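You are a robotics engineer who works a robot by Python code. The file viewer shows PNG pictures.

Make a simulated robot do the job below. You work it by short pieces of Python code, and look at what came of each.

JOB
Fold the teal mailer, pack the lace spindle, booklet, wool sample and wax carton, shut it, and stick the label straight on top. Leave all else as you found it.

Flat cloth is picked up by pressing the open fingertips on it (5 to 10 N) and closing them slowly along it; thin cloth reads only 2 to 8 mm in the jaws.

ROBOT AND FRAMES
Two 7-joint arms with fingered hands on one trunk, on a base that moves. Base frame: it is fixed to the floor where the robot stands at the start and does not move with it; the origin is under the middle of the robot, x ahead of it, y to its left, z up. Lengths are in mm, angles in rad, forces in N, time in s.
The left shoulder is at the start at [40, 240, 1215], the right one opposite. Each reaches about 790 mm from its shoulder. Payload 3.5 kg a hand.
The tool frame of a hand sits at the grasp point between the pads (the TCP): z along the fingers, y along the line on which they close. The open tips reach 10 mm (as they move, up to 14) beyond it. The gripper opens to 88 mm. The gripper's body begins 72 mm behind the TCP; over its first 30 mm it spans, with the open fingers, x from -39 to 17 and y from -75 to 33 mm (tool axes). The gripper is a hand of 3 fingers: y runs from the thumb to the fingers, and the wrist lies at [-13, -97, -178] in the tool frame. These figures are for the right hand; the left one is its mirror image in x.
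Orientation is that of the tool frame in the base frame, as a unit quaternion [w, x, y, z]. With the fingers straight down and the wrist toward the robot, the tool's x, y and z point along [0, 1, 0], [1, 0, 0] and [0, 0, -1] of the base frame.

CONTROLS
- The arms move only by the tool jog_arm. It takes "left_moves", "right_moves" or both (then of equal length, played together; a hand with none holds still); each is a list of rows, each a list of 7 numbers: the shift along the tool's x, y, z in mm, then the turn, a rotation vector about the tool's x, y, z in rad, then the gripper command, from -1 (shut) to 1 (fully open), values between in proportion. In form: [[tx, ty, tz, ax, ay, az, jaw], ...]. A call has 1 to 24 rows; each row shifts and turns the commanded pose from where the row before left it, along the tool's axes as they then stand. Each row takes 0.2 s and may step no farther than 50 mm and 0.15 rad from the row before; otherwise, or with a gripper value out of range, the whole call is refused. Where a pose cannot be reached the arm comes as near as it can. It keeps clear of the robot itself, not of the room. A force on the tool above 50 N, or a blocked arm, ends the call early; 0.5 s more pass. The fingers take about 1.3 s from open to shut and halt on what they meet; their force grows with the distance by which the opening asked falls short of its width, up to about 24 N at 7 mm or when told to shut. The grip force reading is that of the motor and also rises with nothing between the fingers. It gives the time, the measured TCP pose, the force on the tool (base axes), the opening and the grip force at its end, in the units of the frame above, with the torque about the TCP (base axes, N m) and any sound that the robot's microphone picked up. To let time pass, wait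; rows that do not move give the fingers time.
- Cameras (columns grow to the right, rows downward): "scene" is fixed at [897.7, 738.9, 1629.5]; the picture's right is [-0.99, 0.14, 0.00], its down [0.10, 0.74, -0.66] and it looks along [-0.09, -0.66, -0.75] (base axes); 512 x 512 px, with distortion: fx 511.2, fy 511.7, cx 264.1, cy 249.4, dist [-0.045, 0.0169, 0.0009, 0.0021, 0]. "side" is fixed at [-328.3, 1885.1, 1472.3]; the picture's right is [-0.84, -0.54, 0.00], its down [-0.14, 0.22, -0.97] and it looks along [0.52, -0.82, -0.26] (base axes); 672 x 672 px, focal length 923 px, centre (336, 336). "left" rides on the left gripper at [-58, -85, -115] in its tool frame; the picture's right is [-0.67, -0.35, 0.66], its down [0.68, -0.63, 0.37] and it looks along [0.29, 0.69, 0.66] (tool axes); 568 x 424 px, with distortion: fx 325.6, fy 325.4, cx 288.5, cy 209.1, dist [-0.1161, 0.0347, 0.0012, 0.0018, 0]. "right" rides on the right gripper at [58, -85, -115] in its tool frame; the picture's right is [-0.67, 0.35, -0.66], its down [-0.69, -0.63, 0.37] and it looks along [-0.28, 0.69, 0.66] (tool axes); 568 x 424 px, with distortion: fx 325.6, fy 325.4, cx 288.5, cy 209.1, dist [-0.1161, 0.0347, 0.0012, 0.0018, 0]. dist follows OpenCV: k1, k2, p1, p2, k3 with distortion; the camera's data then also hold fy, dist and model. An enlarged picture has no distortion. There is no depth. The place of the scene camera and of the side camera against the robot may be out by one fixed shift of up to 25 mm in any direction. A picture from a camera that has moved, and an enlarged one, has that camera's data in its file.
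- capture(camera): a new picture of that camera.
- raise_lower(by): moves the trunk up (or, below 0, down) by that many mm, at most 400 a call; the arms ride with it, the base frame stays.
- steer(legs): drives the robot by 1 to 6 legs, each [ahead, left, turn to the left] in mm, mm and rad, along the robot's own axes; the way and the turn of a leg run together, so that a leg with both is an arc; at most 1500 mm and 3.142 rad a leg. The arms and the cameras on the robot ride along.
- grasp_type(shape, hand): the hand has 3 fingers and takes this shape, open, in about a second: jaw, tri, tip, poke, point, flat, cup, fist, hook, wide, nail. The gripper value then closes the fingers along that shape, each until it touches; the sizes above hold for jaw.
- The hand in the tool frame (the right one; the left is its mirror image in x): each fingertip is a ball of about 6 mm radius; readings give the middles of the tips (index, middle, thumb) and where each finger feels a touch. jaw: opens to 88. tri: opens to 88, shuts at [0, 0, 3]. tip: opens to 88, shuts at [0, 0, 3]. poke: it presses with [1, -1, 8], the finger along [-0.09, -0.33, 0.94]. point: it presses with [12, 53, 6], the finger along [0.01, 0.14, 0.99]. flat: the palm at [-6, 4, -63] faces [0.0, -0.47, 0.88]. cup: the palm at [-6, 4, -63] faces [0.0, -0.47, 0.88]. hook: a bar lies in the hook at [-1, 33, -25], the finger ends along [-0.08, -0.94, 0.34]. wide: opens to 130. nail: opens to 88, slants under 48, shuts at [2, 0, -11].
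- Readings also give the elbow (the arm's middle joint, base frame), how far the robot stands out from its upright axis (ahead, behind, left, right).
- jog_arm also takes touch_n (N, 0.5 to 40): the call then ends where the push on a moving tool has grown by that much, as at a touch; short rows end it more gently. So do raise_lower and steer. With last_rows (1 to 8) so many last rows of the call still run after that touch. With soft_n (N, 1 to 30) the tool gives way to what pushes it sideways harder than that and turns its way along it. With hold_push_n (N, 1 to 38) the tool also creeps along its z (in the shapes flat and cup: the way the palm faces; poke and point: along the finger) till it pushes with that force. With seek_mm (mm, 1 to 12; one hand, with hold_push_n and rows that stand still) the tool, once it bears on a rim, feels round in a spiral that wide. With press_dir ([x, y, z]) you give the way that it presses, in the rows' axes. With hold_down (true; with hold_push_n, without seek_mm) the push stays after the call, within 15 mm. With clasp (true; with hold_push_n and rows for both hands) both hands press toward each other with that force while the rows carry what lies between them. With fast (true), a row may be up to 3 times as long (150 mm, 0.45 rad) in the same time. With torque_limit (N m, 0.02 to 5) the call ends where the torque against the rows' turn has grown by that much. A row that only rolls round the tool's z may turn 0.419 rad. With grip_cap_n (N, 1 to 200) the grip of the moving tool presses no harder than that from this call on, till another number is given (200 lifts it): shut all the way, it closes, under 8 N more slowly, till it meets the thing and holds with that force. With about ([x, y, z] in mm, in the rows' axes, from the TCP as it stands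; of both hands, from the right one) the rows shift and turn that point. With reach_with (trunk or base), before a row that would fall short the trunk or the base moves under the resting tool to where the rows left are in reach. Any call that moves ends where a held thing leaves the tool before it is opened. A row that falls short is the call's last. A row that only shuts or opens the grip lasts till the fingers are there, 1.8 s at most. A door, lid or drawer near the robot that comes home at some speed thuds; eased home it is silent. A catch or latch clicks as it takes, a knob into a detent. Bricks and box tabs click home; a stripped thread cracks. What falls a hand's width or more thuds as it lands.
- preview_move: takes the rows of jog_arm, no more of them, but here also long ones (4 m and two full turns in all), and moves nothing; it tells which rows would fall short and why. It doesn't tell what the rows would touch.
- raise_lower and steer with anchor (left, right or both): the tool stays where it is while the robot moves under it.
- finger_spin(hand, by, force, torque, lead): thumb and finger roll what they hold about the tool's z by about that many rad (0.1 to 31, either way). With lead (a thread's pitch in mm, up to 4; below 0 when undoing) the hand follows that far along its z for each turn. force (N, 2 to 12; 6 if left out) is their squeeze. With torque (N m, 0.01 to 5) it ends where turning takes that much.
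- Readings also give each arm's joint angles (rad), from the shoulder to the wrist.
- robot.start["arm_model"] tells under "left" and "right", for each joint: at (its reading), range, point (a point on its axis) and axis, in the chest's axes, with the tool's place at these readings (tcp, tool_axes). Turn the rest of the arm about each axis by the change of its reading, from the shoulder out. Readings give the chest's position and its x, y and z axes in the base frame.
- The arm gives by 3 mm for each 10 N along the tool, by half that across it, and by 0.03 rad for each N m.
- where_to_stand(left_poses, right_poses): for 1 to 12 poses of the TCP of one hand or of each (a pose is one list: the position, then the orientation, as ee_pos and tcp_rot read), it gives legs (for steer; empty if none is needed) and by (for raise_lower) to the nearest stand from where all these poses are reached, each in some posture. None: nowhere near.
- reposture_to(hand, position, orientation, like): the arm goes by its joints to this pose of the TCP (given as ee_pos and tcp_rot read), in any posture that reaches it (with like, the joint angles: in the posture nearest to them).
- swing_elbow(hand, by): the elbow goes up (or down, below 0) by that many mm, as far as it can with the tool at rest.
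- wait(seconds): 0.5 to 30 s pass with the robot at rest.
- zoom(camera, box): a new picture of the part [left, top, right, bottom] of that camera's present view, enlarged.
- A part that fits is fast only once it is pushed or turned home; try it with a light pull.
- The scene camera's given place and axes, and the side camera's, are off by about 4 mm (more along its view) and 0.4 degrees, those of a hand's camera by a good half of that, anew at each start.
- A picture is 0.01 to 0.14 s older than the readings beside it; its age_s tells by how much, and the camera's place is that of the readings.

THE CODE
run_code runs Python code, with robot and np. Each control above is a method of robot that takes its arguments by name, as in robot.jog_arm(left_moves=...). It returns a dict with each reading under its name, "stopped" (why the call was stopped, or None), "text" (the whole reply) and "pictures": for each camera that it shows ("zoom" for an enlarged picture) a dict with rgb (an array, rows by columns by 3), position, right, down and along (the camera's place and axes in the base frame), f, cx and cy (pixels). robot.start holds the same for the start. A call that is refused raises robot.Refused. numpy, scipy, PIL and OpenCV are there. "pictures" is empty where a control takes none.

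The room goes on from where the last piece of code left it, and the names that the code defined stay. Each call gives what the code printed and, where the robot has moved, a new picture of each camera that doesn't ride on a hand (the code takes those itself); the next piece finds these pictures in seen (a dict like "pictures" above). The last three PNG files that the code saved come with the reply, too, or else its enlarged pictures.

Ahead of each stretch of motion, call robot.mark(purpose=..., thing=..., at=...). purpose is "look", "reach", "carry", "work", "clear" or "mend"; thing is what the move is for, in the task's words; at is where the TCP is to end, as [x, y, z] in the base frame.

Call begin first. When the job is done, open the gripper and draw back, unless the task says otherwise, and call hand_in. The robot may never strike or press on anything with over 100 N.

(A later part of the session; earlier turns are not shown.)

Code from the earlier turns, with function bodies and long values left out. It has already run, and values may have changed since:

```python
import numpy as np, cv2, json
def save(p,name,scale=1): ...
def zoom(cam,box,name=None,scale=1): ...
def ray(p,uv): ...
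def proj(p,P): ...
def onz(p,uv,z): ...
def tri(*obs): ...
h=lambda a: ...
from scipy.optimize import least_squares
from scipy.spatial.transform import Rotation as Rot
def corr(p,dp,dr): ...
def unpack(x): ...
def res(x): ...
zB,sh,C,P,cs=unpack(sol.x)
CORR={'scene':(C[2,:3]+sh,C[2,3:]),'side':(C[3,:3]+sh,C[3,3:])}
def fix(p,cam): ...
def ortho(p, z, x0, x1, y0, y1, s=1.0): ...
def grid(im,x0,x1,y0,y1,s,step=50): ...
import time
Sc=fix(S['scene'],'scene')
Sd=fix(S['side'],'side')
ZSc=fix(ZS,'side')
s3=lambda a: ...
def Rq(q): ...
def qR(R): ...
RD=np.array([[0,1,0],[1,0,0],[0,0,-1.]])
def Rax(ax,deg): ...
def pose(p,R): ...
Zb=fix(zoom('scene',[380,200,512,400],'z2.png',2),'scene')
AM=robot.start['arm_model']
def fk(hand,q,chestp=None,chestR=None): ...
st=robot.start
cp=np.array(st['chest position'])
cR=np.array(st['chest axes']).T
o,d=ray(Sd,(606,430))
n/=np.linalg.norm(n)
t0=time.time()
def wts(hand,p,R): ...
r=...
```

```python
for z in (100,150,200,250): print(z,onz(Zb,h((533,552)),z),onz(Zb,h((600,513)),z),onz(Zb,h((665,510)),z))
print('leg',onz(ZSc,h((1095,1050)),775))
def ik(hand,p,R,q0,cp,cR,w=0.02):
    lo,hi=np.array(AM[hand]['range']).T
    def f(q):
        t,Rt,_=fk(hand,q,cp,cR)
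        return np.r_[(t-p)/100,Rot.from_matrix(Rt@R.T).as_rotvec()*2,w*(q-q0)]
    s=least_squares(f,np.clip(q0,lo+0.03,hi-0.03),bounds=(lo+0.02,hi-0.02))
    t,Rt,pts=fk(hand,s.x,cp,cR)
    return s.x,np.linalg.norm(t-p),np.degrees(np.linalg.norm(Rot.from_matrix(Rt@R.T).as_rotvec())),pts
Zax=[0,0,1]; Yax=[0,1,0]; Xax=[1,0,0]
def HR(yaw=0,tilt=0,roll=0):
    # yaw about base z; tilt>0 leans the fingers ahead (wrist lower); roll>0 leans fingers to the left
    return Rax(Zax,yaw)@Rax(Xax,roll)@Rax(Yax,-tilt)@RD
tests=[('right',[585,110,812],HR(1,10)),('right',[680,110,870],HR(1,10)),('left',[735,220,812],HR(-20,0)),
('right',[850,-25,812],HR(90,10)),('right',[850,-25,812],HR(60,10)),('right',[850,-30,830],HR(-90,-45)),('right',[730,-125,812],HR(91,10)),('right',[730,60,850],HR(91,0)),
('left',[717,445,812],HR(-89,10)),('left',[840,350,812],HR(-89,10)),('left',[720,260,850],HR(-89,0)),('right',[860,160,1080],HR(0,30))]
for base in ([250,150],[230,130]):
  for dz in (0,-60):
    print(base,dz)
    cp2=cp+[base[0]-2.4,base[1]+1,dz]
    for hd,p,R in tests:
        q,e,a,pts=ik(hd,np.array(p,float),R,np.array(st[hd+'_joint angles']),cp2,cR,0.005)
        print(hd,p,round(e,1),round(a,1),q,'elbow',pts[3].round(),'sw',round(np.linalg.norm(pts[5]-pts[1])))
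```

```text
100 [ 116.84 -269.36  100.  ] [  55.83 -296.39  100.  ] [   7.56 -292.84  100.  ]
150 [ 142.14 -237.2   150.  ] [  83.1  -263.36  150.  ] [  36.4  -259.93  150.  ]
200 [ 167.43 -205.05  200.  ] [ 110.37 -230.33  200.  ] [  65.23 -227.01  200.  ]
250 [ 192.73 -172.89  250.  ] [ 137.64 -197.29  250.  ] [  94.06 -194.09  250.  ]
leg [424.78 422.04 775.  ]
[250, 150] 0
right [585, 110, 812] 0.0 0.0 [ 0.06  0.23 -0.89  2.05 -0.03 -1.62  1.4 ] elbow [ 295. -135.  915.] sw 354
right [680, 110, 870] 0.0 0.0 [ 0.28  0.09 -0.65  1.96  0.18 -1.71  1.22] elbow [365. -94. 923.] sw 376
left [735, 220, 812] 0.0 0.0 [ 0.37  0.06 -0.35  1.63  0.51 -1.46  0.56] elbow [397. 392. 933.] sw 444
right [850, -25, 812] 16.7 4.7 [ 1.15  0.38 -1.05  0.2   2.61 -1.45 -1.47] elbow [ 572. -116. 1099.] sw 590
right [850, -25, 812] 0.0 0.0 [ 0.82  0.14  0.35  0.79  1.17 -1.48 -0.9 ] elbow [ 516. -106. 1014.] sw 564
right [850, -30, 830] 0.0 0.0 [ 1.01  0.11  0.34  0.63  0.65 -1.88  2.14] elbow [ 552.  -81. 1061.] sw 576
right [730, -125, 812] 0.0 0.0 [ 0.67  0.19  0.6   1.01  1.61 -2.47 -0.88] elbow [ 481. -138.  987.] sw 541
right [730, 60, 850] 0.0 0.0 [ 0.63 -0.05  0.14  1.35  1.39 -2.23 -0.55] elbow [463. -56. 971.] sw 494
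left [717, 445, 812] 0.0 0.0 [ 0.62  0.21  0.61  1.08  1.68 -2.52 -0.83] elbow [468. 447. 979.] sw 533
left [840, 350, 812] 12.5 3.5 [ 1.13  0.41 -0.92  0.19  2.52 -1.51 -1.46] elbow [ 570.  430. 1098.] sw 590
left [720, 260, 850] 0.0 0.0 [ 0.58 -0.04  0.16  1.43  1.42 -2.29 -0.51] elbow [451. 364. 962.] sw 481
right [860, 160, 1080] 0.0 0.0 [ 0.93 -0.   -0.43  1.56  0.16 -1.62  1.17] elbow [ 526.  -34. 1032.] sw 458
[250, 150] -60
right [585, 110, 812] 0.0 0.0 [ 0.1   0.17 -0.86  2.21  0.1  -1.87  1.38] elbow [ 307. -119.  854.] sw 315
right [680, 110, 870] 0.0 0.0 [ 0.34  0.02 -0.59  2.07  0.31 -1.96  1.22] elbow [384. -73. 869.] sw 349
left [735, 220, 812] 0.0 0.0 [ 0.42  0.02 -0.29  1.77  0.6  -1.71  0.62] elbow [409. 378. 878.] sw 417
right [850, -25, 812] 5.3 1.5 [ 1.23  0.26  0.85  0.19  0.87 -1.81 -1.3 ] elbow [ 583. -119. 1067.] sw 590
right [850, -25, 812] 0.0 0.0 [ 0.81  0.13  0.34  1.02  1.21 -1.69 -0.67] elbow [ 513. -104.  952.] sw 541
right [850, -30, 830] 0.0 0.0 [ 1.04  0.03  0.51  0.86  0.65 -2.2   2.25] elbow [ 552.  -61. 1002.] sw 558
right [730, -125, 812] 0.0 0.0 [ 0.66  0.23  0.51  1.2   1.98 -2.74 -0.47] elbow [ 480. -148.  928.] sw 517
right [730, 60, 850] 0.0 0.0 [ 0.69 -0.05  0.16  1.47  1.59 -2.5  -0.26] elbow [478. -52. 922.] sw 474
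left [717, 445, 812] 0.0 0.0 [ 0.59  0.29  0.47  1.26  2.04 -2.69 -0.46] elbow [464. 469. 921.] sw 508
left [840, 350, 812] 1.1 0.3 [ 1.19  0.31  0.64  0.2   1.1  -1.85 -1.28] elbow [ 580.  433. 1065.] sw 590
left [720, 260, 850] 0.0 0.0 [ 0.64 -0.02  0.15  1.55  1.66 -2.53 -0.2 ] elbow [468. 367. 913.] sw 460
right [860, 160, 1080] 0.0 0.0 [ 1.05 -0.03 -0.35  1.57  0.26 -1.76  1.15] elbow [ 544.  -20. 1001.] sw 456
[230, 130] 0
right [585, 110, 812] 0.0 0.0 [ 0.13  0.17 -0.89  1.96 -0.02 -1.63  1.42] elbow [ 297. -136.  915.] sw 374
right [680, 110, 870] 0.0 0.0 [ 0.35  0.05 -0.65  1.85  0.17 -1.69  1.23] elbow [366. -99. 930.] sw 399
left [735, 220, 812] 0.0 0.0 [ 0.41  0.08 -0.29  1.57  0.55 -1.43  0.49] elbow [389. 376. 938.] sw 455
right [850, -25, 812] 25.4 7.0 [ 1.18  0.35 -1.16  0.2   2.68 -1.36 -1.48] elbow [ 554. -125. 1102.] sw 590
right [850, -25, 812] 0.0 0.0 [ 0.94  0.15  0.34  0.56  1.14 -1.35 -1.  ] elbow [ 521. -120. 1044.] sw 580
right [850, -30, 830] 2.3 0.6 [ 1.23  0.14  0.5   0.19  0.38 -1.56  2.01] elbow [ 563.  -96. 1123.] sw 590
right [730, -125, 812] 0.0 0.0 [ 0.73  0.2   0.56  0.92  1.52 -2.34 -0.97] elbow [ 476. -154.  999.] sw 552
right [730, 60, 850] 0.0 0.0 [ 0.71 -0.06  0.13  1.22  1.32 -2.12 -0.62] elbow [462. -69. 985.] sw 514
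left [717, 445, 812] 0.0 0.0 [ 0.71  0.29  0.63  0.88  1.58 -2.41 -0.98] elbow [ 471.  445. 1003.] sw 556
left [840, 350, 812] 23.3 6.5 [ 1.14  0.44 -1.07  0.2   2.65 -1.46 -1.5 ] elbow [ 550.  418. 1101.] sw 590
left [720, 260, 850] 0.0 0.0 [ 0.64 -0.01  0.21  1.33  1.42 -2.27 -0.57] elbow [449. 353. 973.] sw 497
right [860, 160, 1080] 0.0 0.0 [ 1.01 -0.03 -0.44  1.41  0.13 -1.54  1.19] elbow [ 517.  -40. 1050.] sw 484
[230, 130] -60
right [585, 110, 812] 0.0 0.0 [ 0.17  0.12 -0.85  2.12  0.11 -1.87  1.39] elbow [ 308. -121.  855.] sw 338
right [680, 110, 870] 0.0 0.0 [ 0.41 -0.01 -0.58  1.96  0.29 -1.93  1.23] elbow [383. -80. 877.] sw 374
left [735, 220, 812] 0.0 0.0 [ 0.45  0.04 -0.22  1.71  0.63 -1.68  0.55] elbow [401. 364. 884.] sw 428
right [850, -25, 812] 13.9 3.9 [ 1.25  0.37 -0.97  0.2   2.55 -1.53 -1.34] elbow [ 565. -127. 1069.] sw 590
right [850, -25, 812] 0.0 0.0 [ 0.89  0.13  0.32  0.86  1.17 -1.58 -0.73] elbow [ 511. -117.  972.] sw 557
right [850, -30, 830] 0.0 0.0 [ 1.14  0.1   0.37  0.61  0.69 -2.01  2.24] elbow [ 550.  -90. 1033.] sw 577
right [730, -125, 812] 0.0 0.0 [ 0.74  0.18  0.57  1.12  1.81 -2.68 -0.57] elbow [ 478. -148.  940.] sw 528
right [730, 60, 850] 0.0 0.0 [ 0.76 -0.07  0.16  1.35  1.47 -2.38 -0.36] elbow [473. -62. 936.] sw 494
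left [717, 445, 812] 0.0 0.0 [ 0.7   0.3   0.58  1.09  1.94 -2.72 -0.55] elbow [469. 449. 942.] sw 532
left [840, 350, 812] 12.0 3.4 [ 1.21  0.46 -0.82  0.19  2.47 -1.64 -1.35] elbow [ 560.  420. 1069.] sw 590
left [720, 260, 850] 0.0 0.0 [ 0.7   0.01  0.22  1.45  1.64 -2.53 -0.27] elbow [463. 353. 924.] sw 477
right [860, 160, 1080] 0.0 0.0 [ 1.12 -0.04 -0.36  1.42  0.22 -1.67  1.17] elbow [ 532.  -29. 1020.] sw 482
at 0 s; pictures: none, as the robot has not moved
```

```python
cur=dict(robot.start)
def upd(r,show=True,hands=('left','right')):
    global cur
    for k,v in r.items():
        if k not in('pictures',): cur[k]=v
    if show:
        s='t %.1f stopped: %s'%(r.get('t',-1),r.get('stopped'))
        for hd in hands:
            if hd+'_ee_pos' in r:
                s+='\n %s pos %s F %s T %s w %s g %s'%(hd,r[hd+'_ee_pos'],r[hd+'_contact_force'],r[hd+'_torque'],r[hd+'_grip_width'],r[hd+'_finger_force'])
        std=set(robot.start.keys())
        for k,v in r.items():
            if k not in std: s+='\n  %s: %s'%(k,v)
        print(s)
    return r
def P(hd): return np.array(cur[hd+'_ee_pos'],float)
def RR(hd): return Rq(cur[hd+'_tcp_rot'])
def tips(hd): return np.array(cur[hd+'_fingertips'])@RR(hd).T+P(hd)
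JAW={'left':1.0,'right':1.0}
def jw(w): return float(np.clip(w/44.-1,-1,1))
def mkrows(hd,wps,p0=None,R0=None,j0=None):
    # wps: (pos,R,jaw,step)
    p=P(hd) if p0 is None else np.array(p0,float); R=RR(hd) if R0 is None else R0; j=JAW[hd] if j0 is None else j0
    rows=[]
    for w in wps:
        p1=p if w[0] is None else np.array(w[0],float); R1=R if w[1] is None else w[1]
        j1=j if len(w)<3 or w[2] is None else w[2]; step=w[3] if len(w)>3 else 35
        rv=Rot.from_matrix(R.T@R1).as_rotvec()
        n=max(1,int(np.ceil(np.linalg.norm(p1-p)/step-1e-6)),int(np.ceil(np.linalg.norm(rv)/0.14))) if step>0 else int(-step)
        d=(p1-p)/n; dR=Rot.from_rotvec(rv/n).as_matrix()
        for i in range(n):
            rows.append([float(v) for v in R.T@d]+[float(v) for v in rv/n]+[float(j+(j1-j)*(i+1)/n)])
            R=R@dR
        p=p1; R=R1; j=j1
    return rows
def run(left=None,right=None,show=True,**kw):
    n=max(len(left or []),len(right or []))
    def pad(rows,hd):
        if rows is None: return None
        return rows+[[0,0,0,0,0,0,rows[-1][6]]]*(n-len(rows))
    left=pad(left,'left'); right=pad(right,'right')
    for i in range(0,n,24):
        a={}
        if left: a['left_moves']=left[i:i+24]
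        if right: a['right_moves']=right[i:i+24]
        r=robot.jog_arm(**a,**kw); upd(r,show and (i+24>=n or bool(r['stopped'])))
        if left: JAW['left']=a['left_moves'][-1][6]
        if right: JAW['right']=a['right_moves'][-1][6]
        if r['stopped']: break
    return r
def go(left=None,right=None,**kw):
    return run(mkrows('left',left) if left else None, mkrows('right',right) if right else None,**kw)
def pv(left=None,right=None):
    a={}
    L=mkrows('left',left) if left else None; Rr=mkrows('right',right) if right else None
    n=max(len(L or []),len(Rr or []))
    if L: a['left_moves']=(L+[[0,0,0,0,0,0,L[-1][6]]]*(n-len(L)))[:24]
    if Rr: a['right_moves']=(Rr+[[0,0,0,0,0,0,Rr[-1][6]]]*(n-len(Rr)))[:24]
    r=robot.preview_move(**a); print(n,'rows:',r['text']); return r
def cap(cam,name=None,scale=1.6):
    p=robot.capture(camera=cam)['pictures'][cam]
    if cam in CORR: p=fix(p,cam)
    if name: save(p,name,scale)
    return p
def zm(cam,box,name=None,scale=1.6):
    p=zoom(cam,[int(v) for v in box],name,scale)
    return fix(p,cam) if cam in CORR else p
def mark(purpose,thing,at): robot.mark(purpose=purpose,thing=thing,at=[float(v) for v in at])
mark('reach','teal mailer',[697,280,968])
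r=upd(robot.steer(legs=[[248,151,0]])); print(cur['robot x, y, heading'])
r=upd(robot.grasp_type(shape='nail',hand='right'))
r=upd(robot.grasp_type(shape='nail',hand='left'))
print(r['text'])
pl=cap('left','l.png'); pr=cap('right','r.png')
```

```text
t 3.2 stopped: None
 left pos [698.4, 280.2, 969.2] F [1.1, -0.5, 0.2] T [0.01, 0.0, 0.01] w 87.6 g 0.1
 right pos [757.3, -105.0, 992.1] F [-0.1, -0.3, 0.1] T [0.0, -0.02, -0.02] w 87.6 g 0.0
[250.6, 148.7, -0.006]
t 4.1 stopped: None
 left pos [698.2, 279.8, 969.1] F [0.1, -0.1, -0.6] T [-0.01, 0.02, 0.02] w 87.6 g 0.0
 right pos [757.1, -105.3, 991.9] F [0.0, -0.3, 1.1] T [-0.02, -0.02, 0.0] w 88.1 g 0.1
t 5.0 stopped: None
 left pos [698.3, 279.9, 969.1] F [-0.4, -0.5, 0.1] T [0.0, -0.01, -0.02] w 87.6 g 0.0
 right pos [757.2, -105.3, 991.9] F [-0.6, -0.2, -0.4] T [0.0, 0.0, 0.01] w 88.1 g 0.1
t: 5.0
left_ee_pos: [698.3, 279.9, 969.1]
left_tcp_rot: [-0.002, 0.708, 0.707, -0.001]
left_contact_force: [-0.4, -0.5, 0.1]
left_torque: [0.0, -0.01, -0.02]
left_grip_width: 87.6
left_finger_force: 0.0
left_shape: nail
left_fingertips: [[-1.3, 48.6, 2.3], [8.0, -2.6, -34.9], [0.6, -50.6, 0.7]]
left_joint angles: [0.421, -0.12, -0.143, 2.143, 0.642, -2.34, 1.016]
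left_elbow: [407.1, 339.8, 941.9]
right_ee_pos: [757.2, -105.3, 991.9]
right_tcp_rot: [0.0, 0.706, 0.708, -0.001]
right_contact_force: [-0.6, -0.2, -0.4]
right_torque: [0.0, 0.0, 0.01]
right_grip_width: 88.1
right_finger_force: 0.1
right_shape: nail
right_fingertips: [[1.6, 49.0, 2.0], [-7.0, -4.1, -40.1], [0.8, -50.4, 1.0]]
right_joint angles: [0.572, 0.115, 0.211, 1.983, 0.929, -2.314, 0.833]
right_elbow: [457.5, -111.4, 963.1]
trunk travel left (down, up): [-291.0, 163.0]
robot x, y, heading: [250.4, 148.6, -0.006]
stands out: [565.0, 258.0, 305.0, 328.0]
chest position: [243.2, 149.8, 1215.6]
chest axes: [[0.9972, -0.0002, -0.0742], [0.0002, 1.0, 0.0004], [0.0742, -0.0005, 0.9972]]
at 5 s; pictures: scene, side, l.png, r.png
```

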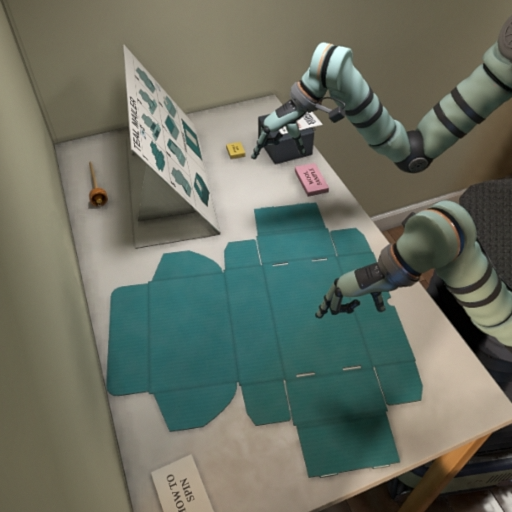

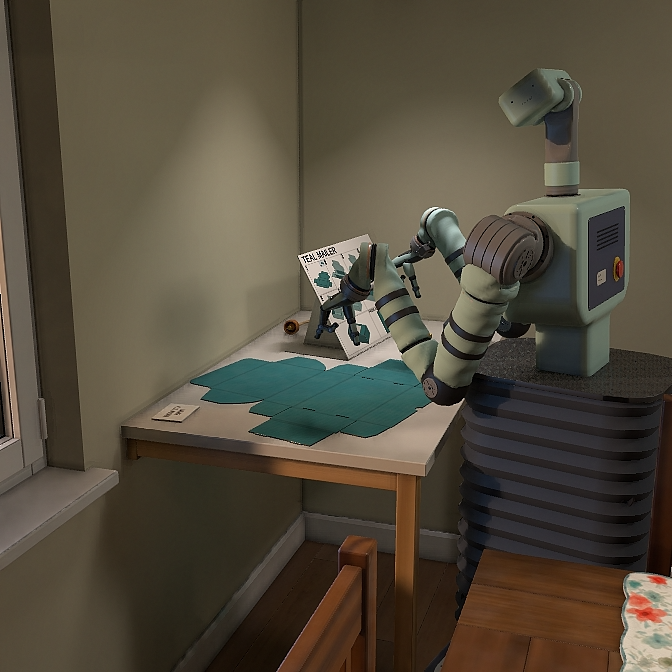

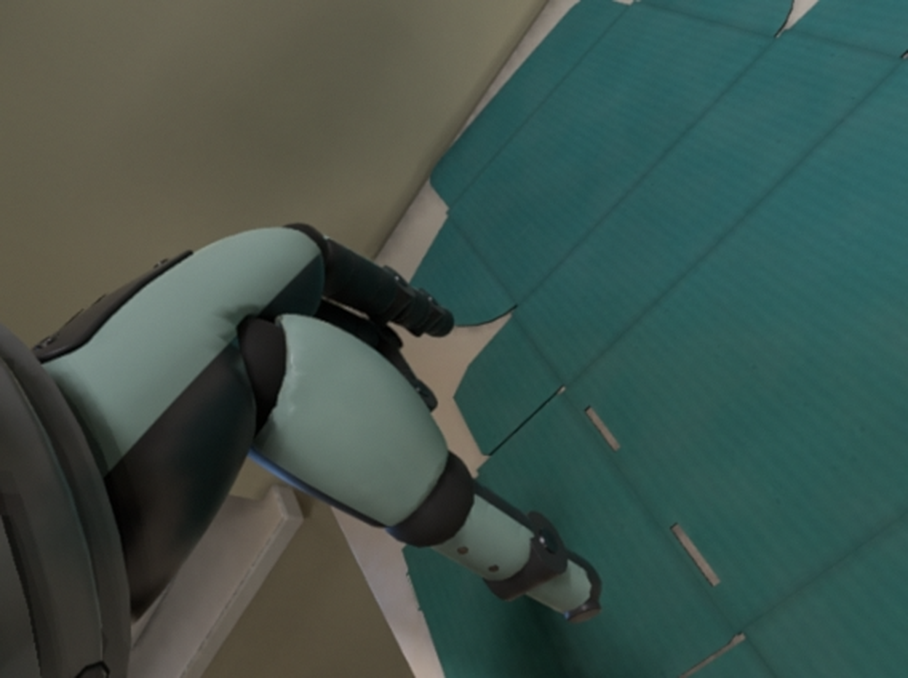

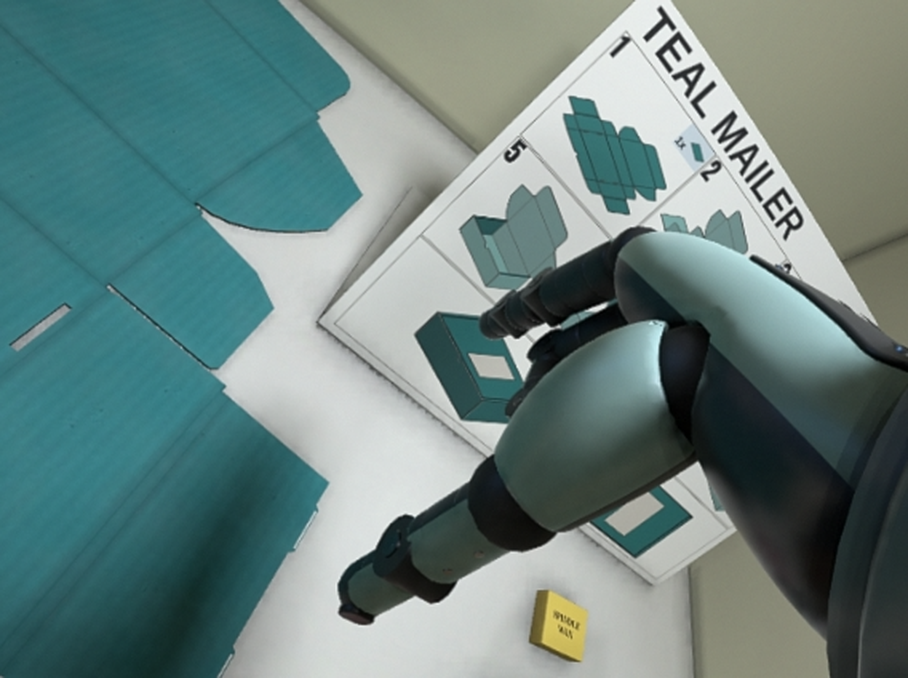

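```python
a=zm('right',[185,330,275,410],'z1.png',1.5)
b=zm('side',[305,290,375,360],'z2.png',1.5)
c=zm('scene',[305,260,395,330],'z3.png',2)
```

```text
at 5 s; pictures: z1.png, z2.png, z3.png
```

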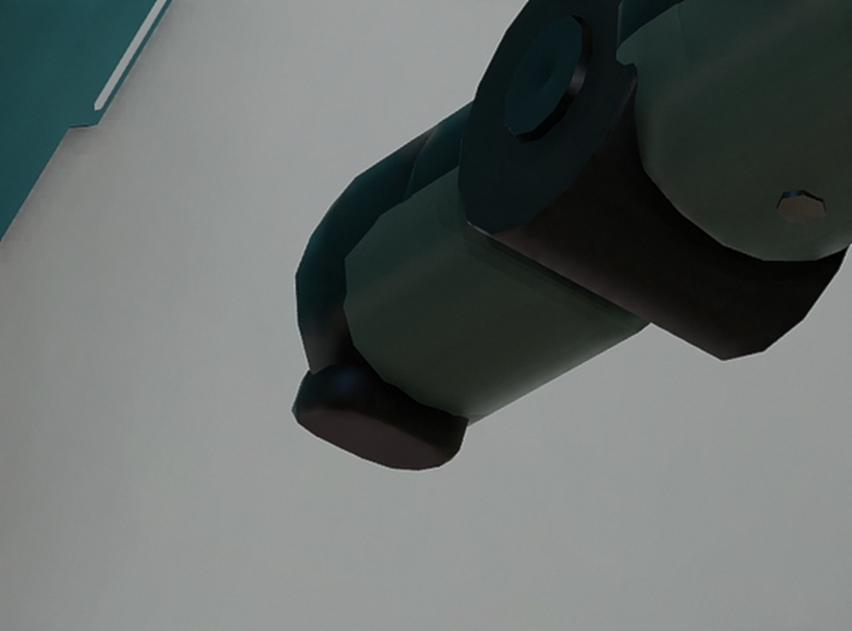

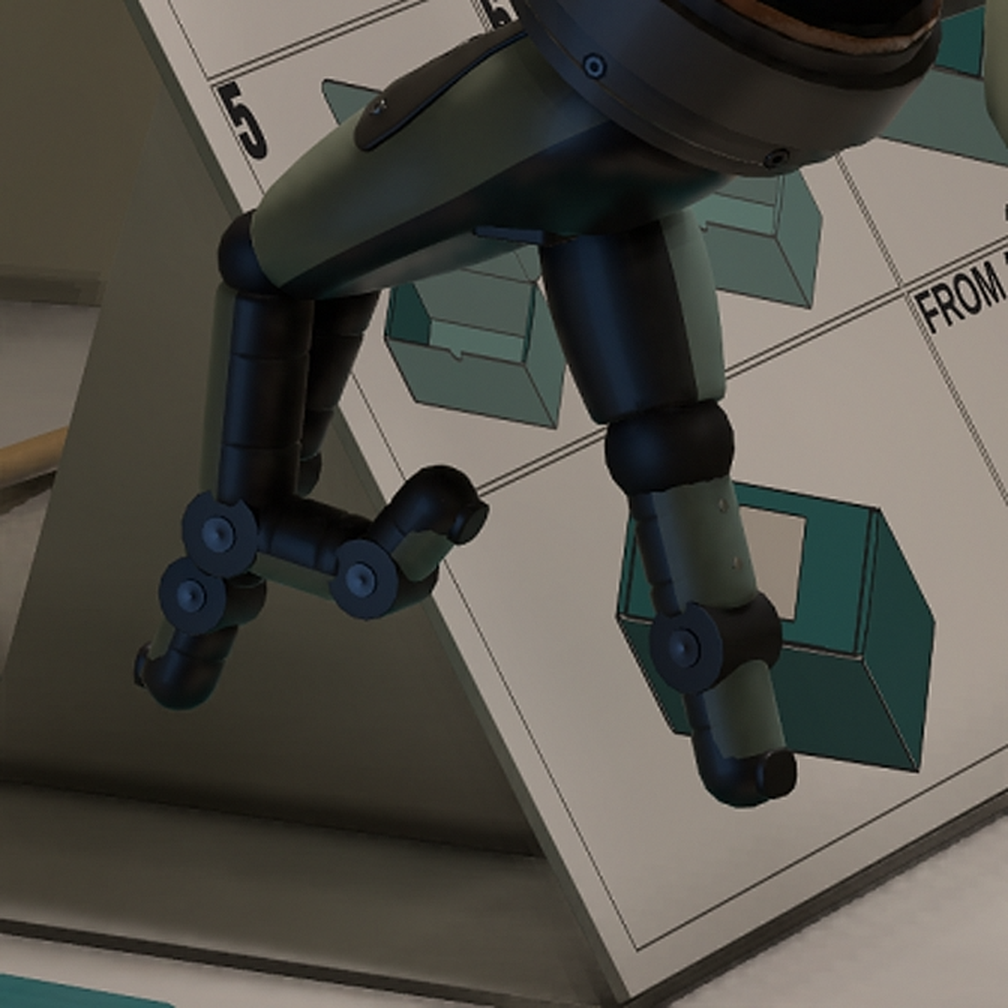

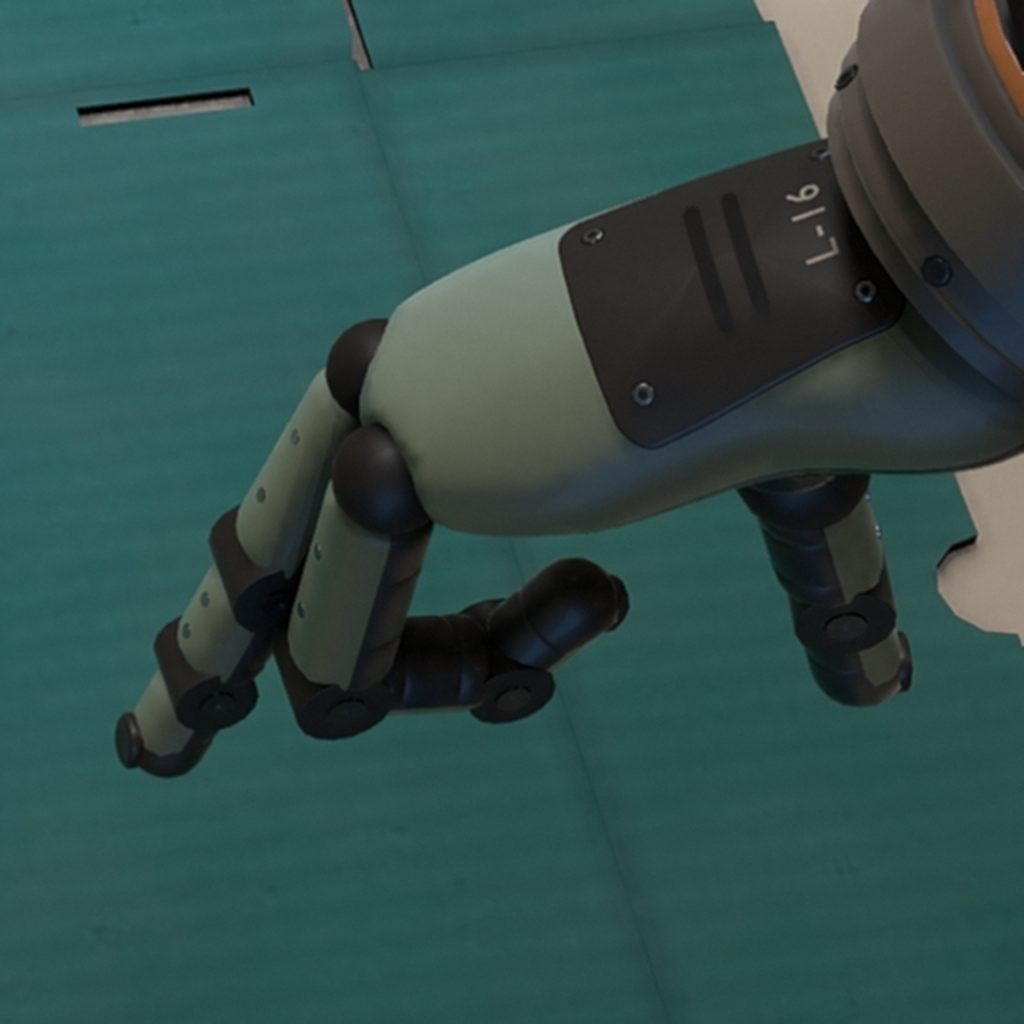

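```python
BX={'o':np.array([724.5,158.8,803.4]),'yaw':1.3}
def B(u,v,w=0): return BX['o']+Rax(Zax,BX['yaw'])@np.array([u,v,w],float)
def toB(p): return (np.array(p)-BX['o'])@Rax(Zax,BX['yaw'])
def orthoB(p,w,u0,u1,v0,v1,s=2.0,step=20):
    us=np.arange(u1,u0,-1/s); vs=np.arange(v1,v0,-1/s)
    V,U=np.meshgrid(vs,us)
    W=np.c_[U.ravel(),V.ravel(),np.full(U.size,w)]@Rax(Zax,BX['yaw']).T+BX['o']
    uv=proj(p,W)-0.5
    bad=((W-p['position'])@p['along'])<1
    uv[bad]=-10
    im=cv2.remap(p['rgb'],uv[:,0].reshape(U.shape).astype(np.float32),uv[:,1].reshape(U.shape).astype(np.float32),cv2.INTER_CUBIC)
    im=np.clip(im.astype(float)*1.4,0,255).astype(np.uint8)
    return grid(im,u0,u1,v0,v1,s,step)
save(orthoB(cs[2],0,-180,420,-330,330,2.2),'z1.png')
save(orthoB(pl,0,-120,220,0,330,3),'z2.png')
save(orthoB(pr,0,-20,340,-330,0,3),'z3.png')
```

```text
at 5 s; pictures: z1.png, z2.png, z3.png
```

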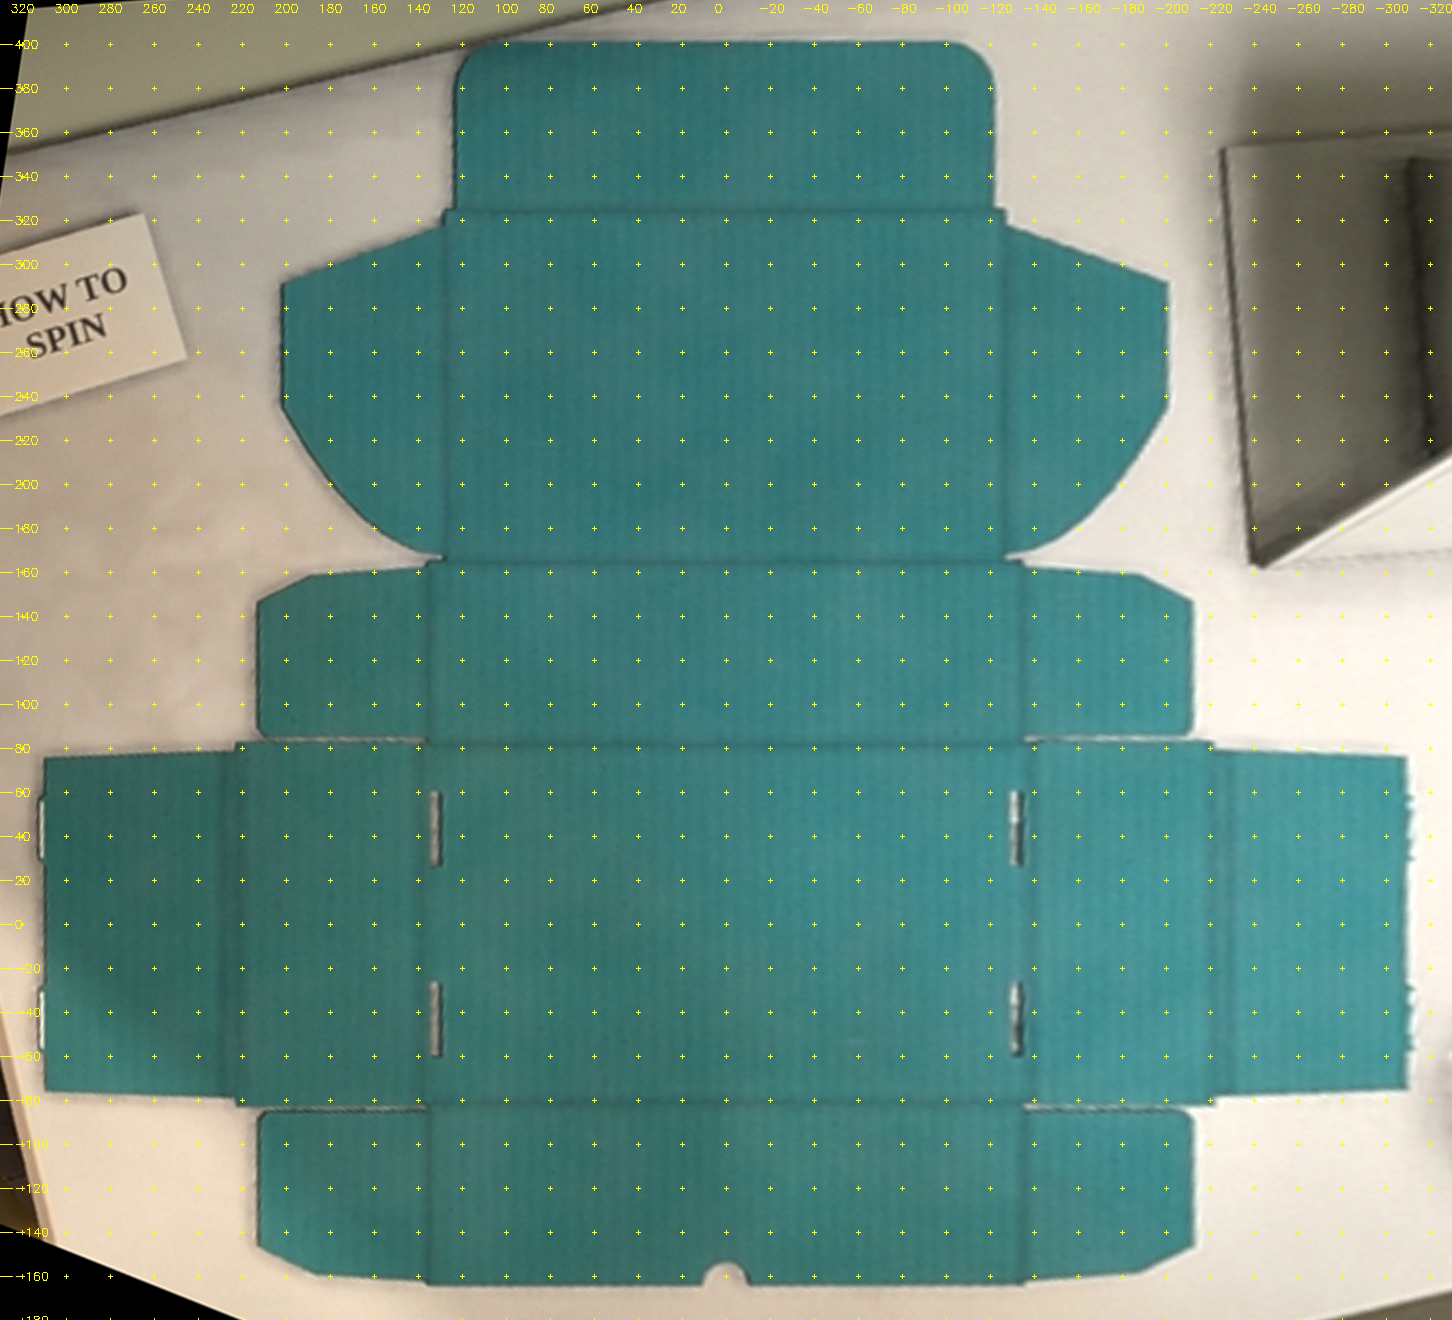

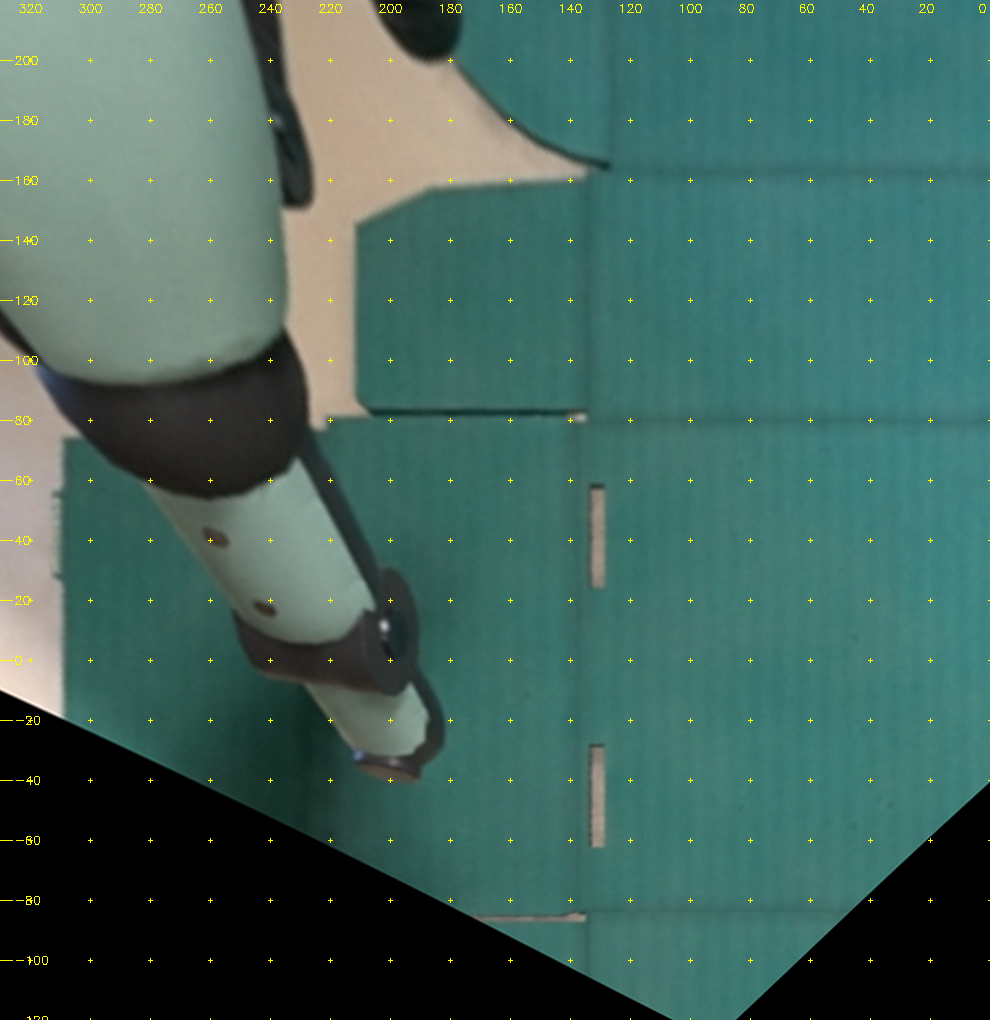

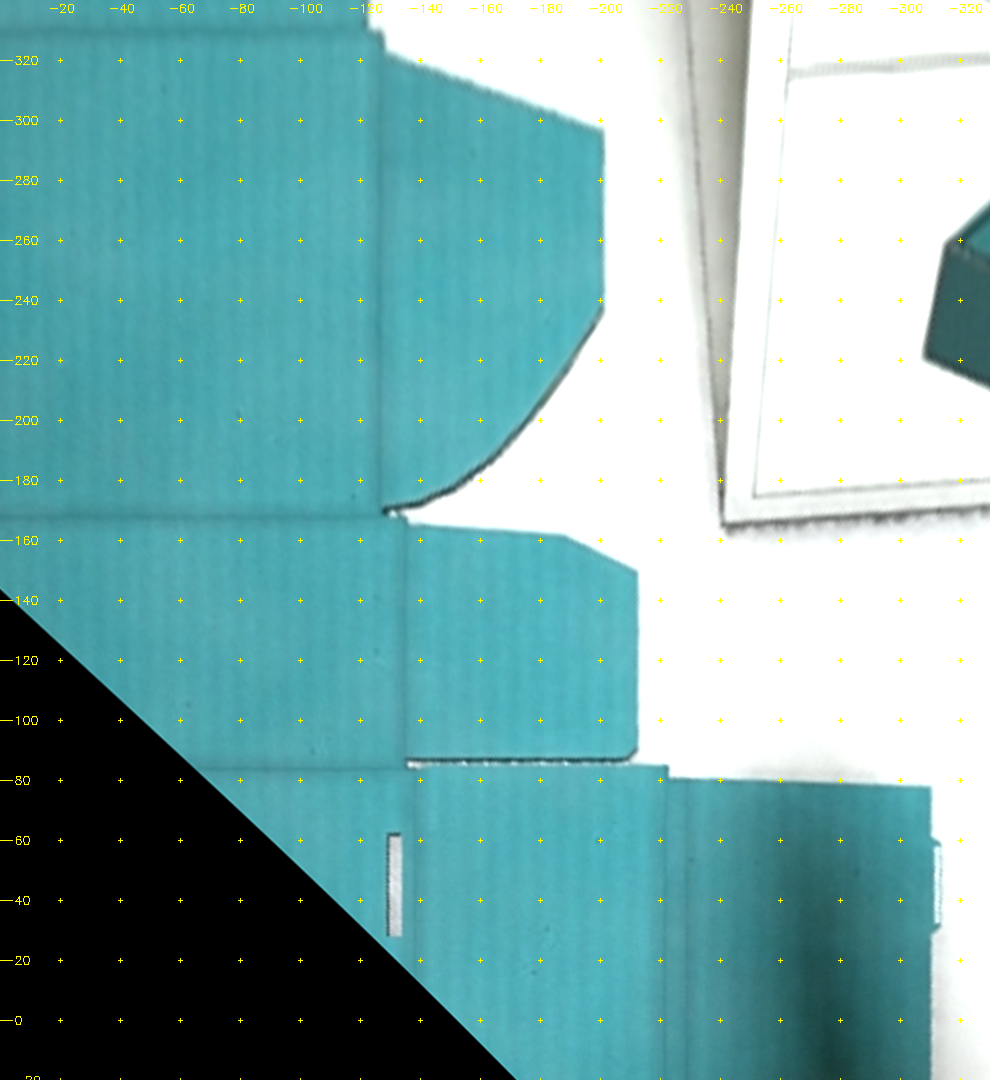

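```python
RL=HR(-58,0); RRf=HR(1.3,10)
pL=B(40,40,22); pR=B(-152,-25,22)
pv(left=[(pL,RL,jw(62),22)],right=[(pR,RRf,jw(40),32)])
mark('reach','teal mailer front wall',pR)
L=mkrows('left',[(pL,RL,jw(62),-11)]); R_=mkrows('right',[(pR,RRf,jw(40),-11)])
r=run(L,R_)
for hd in('left','right'): print(cur[hd+'_fingertips'],[toB(t) for t in tips(hd)],cur[hd+'_elbow'])
pr=cap('right','r.png')
uv=proj(Sd,P('right'))[0]; a=zm('side',[uv[0]-45,uv[1]-55,uv[0]+45,uv[1]+35],'z1.png',1.4)
```

```text
11 rows: every row is in reach
left fingertips at the last pose, as now bent (base frame): [[788.0, 158.0, 826.0], [768.0, 206.0, 863.0], [737.0, 242.0, 826.0]]
right fingertips at the last pose, as now bent (base frame): [[621.0, 133.0, 834.0], [563.0, 124.0, 867.0], [524.0, 130.0, 818.0]]
t 8.4 stopped: None
 left pos [763.0, 198.9, 827.9] F [0.3, -0.3, -0.1] T [-0.01, -0.01, 0.04] w 62.5 g 0.0
 right pos [572.3, 129.5, 827.6] F [0.0, -0.2, 0.0] T [0.04, -0.03, 0.0] w 40.1 g 0.0
  left joints allow a turn about the tool's z of: [1.222, -1.222]
  right joints allow a turn about the tool's z of: [0.349, -6.283]
[[0.5, 34.8, -1.1], [7.2, -3.1, -39.4], [1.3, -34.9, -1.5]] [array([57.49,  9.48, 25.49]), array([43.99, 45.37, 63.93]), array([22.81, 69.94, 26.12])] [477.4, 434.1, 978.6]
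[[0.8, 25.2, -11.6], [-8.1, -3.2, -39.9], [0.9, -26.6, -12.0]] [array([-130.02,  -25.1 ,   39.99]), array([-162.9 ,  -34.02,   62.92]), array([-181.1 ,  -24.92,   31.41])] [294.8, -117.2, 912.6]
at 8 s; pictures: scene, side, r.png, z1.png
```

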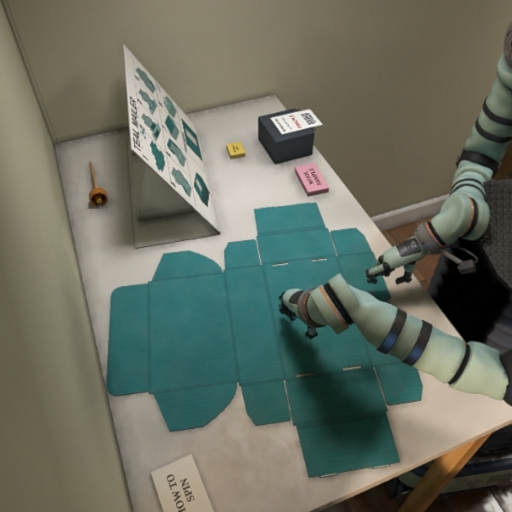

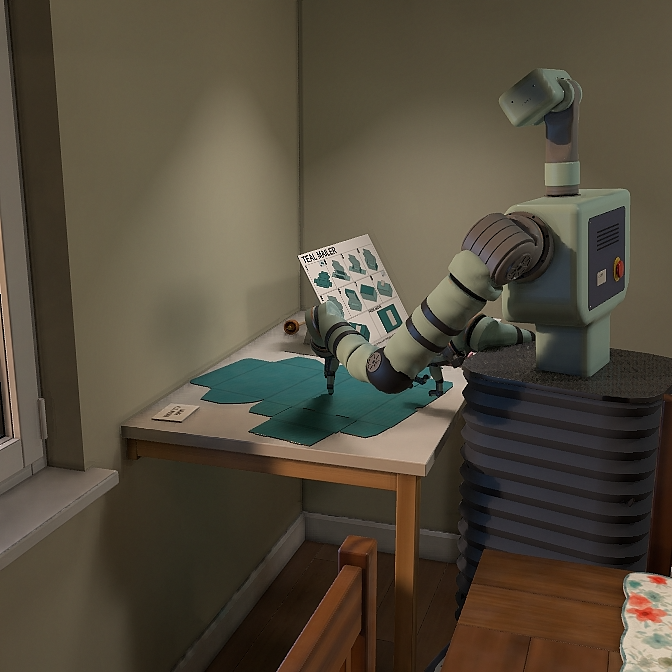

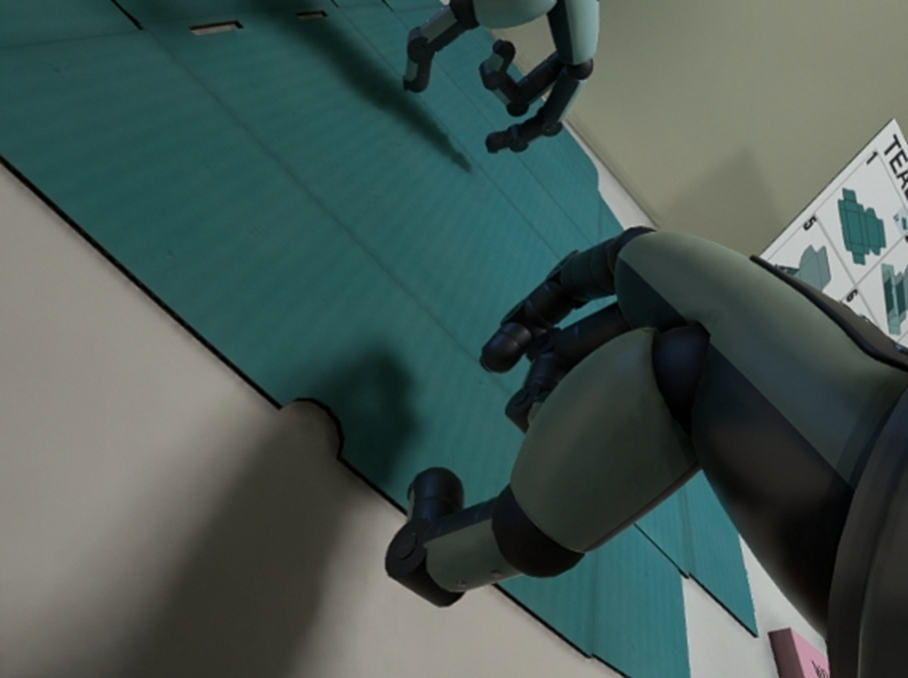

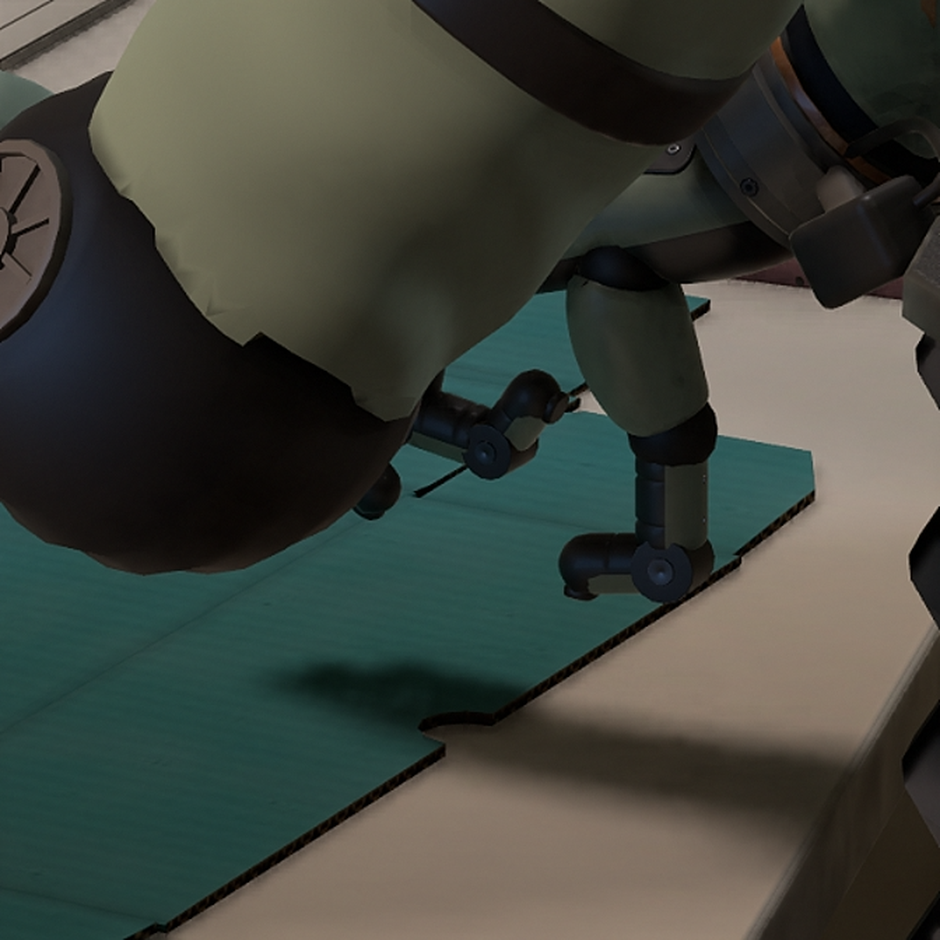

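```python
RRf=HR(1.3,7)
mark('work','teal mailer: hold the floor down',P('left')-[0,0,20])
r=run(mkrows('left',[(P('left')-[0,0,16],None,None,-3)]),mkrows('right',[(P('right')+[3,0,-21],RRf,None,-3)]))
r=run(left=[[0,0,0,0,0,0,JAW['left']]]*4,hold_push_n=9,hold_down=True)
print([toB(t) for t in tips('left')])
mark('reach','teal mailer front wall',P('right')-[0,0,6])
r=go(right=[(P('right')-[0,0,12],None,None,1.5)],touch_n=2.5)
print(cur['right_fingertips'],[toB(t) for t in tips('right')])
def sidez(p,name='z1.png',hw=35,sc=1.4):
    uv=proj(Sd,p)[0]; return zm('side',[uv[0]-hw,uv[1]-hw,uv[0]+hw,uv[1]+hw],name,sc)
def camz(cam,p,name='z2.png',hw=50,sc=1.6):
    pc=cap(cam); uv=proj(pc,p)[0]; H,W=pc['rgb'].shape[:2]
    hx=hw*W/H
    cx=np.clip(uv[0],hx,W-hx); cy=np.clip(uv[1],hw,H-hw)
    return zm(cam,[cx-hx,cy-hw,cx+hx,cy+hw],name,sc)
a=sidez(tips('right')[2]); b=camz('right',tips('right')[2])
```

```text
t 9.5 stopped: None
 left pos [763.2, 198.9, 811.5] F [0.4, -0.3, -0.1] T [-0.01, -0.01, -0.02] w 62.2 g 0.1
 right pos [575.6, 131.1, 806.0] F [-0.4, 1.0, 0.3] T [0.01, 0.0, -0.02] w 40.1 g 0.1
  left joints allow a turn about the tool's z of: [1.047, -1.222]
  right joints allow a turn about the tool's z of: [0.349, -6.283]
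t 10.7 stopped: None
 left pos [762.6, 198.3, 806.8] F [-1.0, 1.6, 8.7] T [-0.04, 0.03, -0.01] w 61.4 g 0.2
 right pos [575.6, 130.3, 806.1] F [-0.7, -0.4, 0.1] T [0.0, 0.01, 0.0] w 40.1 g 0.0
  left_mean force: [-0.32, 0.51, 6.09]
  left_still pressing with: 9
  left_touch: [[-2.5, 37.7, 4.1], None, [3.9, -39.2, 4.6]]
  right_mean force: [0.01, -0.07, -0.01]
  left joints allow a turn about the tool's z of: [1.047, -1.222]
[array([57.97,  6.98,  6.13]), array([43.65, 44.65, 41.81]), array([20.98, 71.76,  7.87])]
t 12.7 stopped: stopped in row 7 (right hand): the force on the tool changed by as much as was asked; the commanded pose now lies on the row's line, as far along as the tool got
 left pos [764.2, 199.5, 807.3] F [-1.2, 1.8, 9.0] T [0.11, 0.05, -0.04] w 62.3 g 0.0
 right pos [577.2, 130.0, 799.4] F [0.2, -0.7, 1.9] T [-0.01, 0.06, -0.03] w 40.1 g 0.0
  left_still pressing with: 9
  left_touch: [[-1.8, 39.0, 4.8], None, [2.9, -38.4, 4.9]]
  right_touch: [None, None, [0.4, -28.2, -5.4]]
  right joints allow a turn about the tool's z of: [0.349, -6.283]
  stopped in row 7 (right hand): the force on the tool changed by as much as was asked; the commanded pose now lies on the row's line, as far along as the tool got
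[[0.8, 25.2, -11.6], [-8.1, -3.2, -39.9], [1.0, -27.5, -12.5]] [array([-124.35,  -24.78,   10.64]), array([-156.07,  -33.7 ,   35.16]), array([-176.75,  -24.42,    4.99])]
at 13 s; pictures: scene, side, z1.png, z2.png
```

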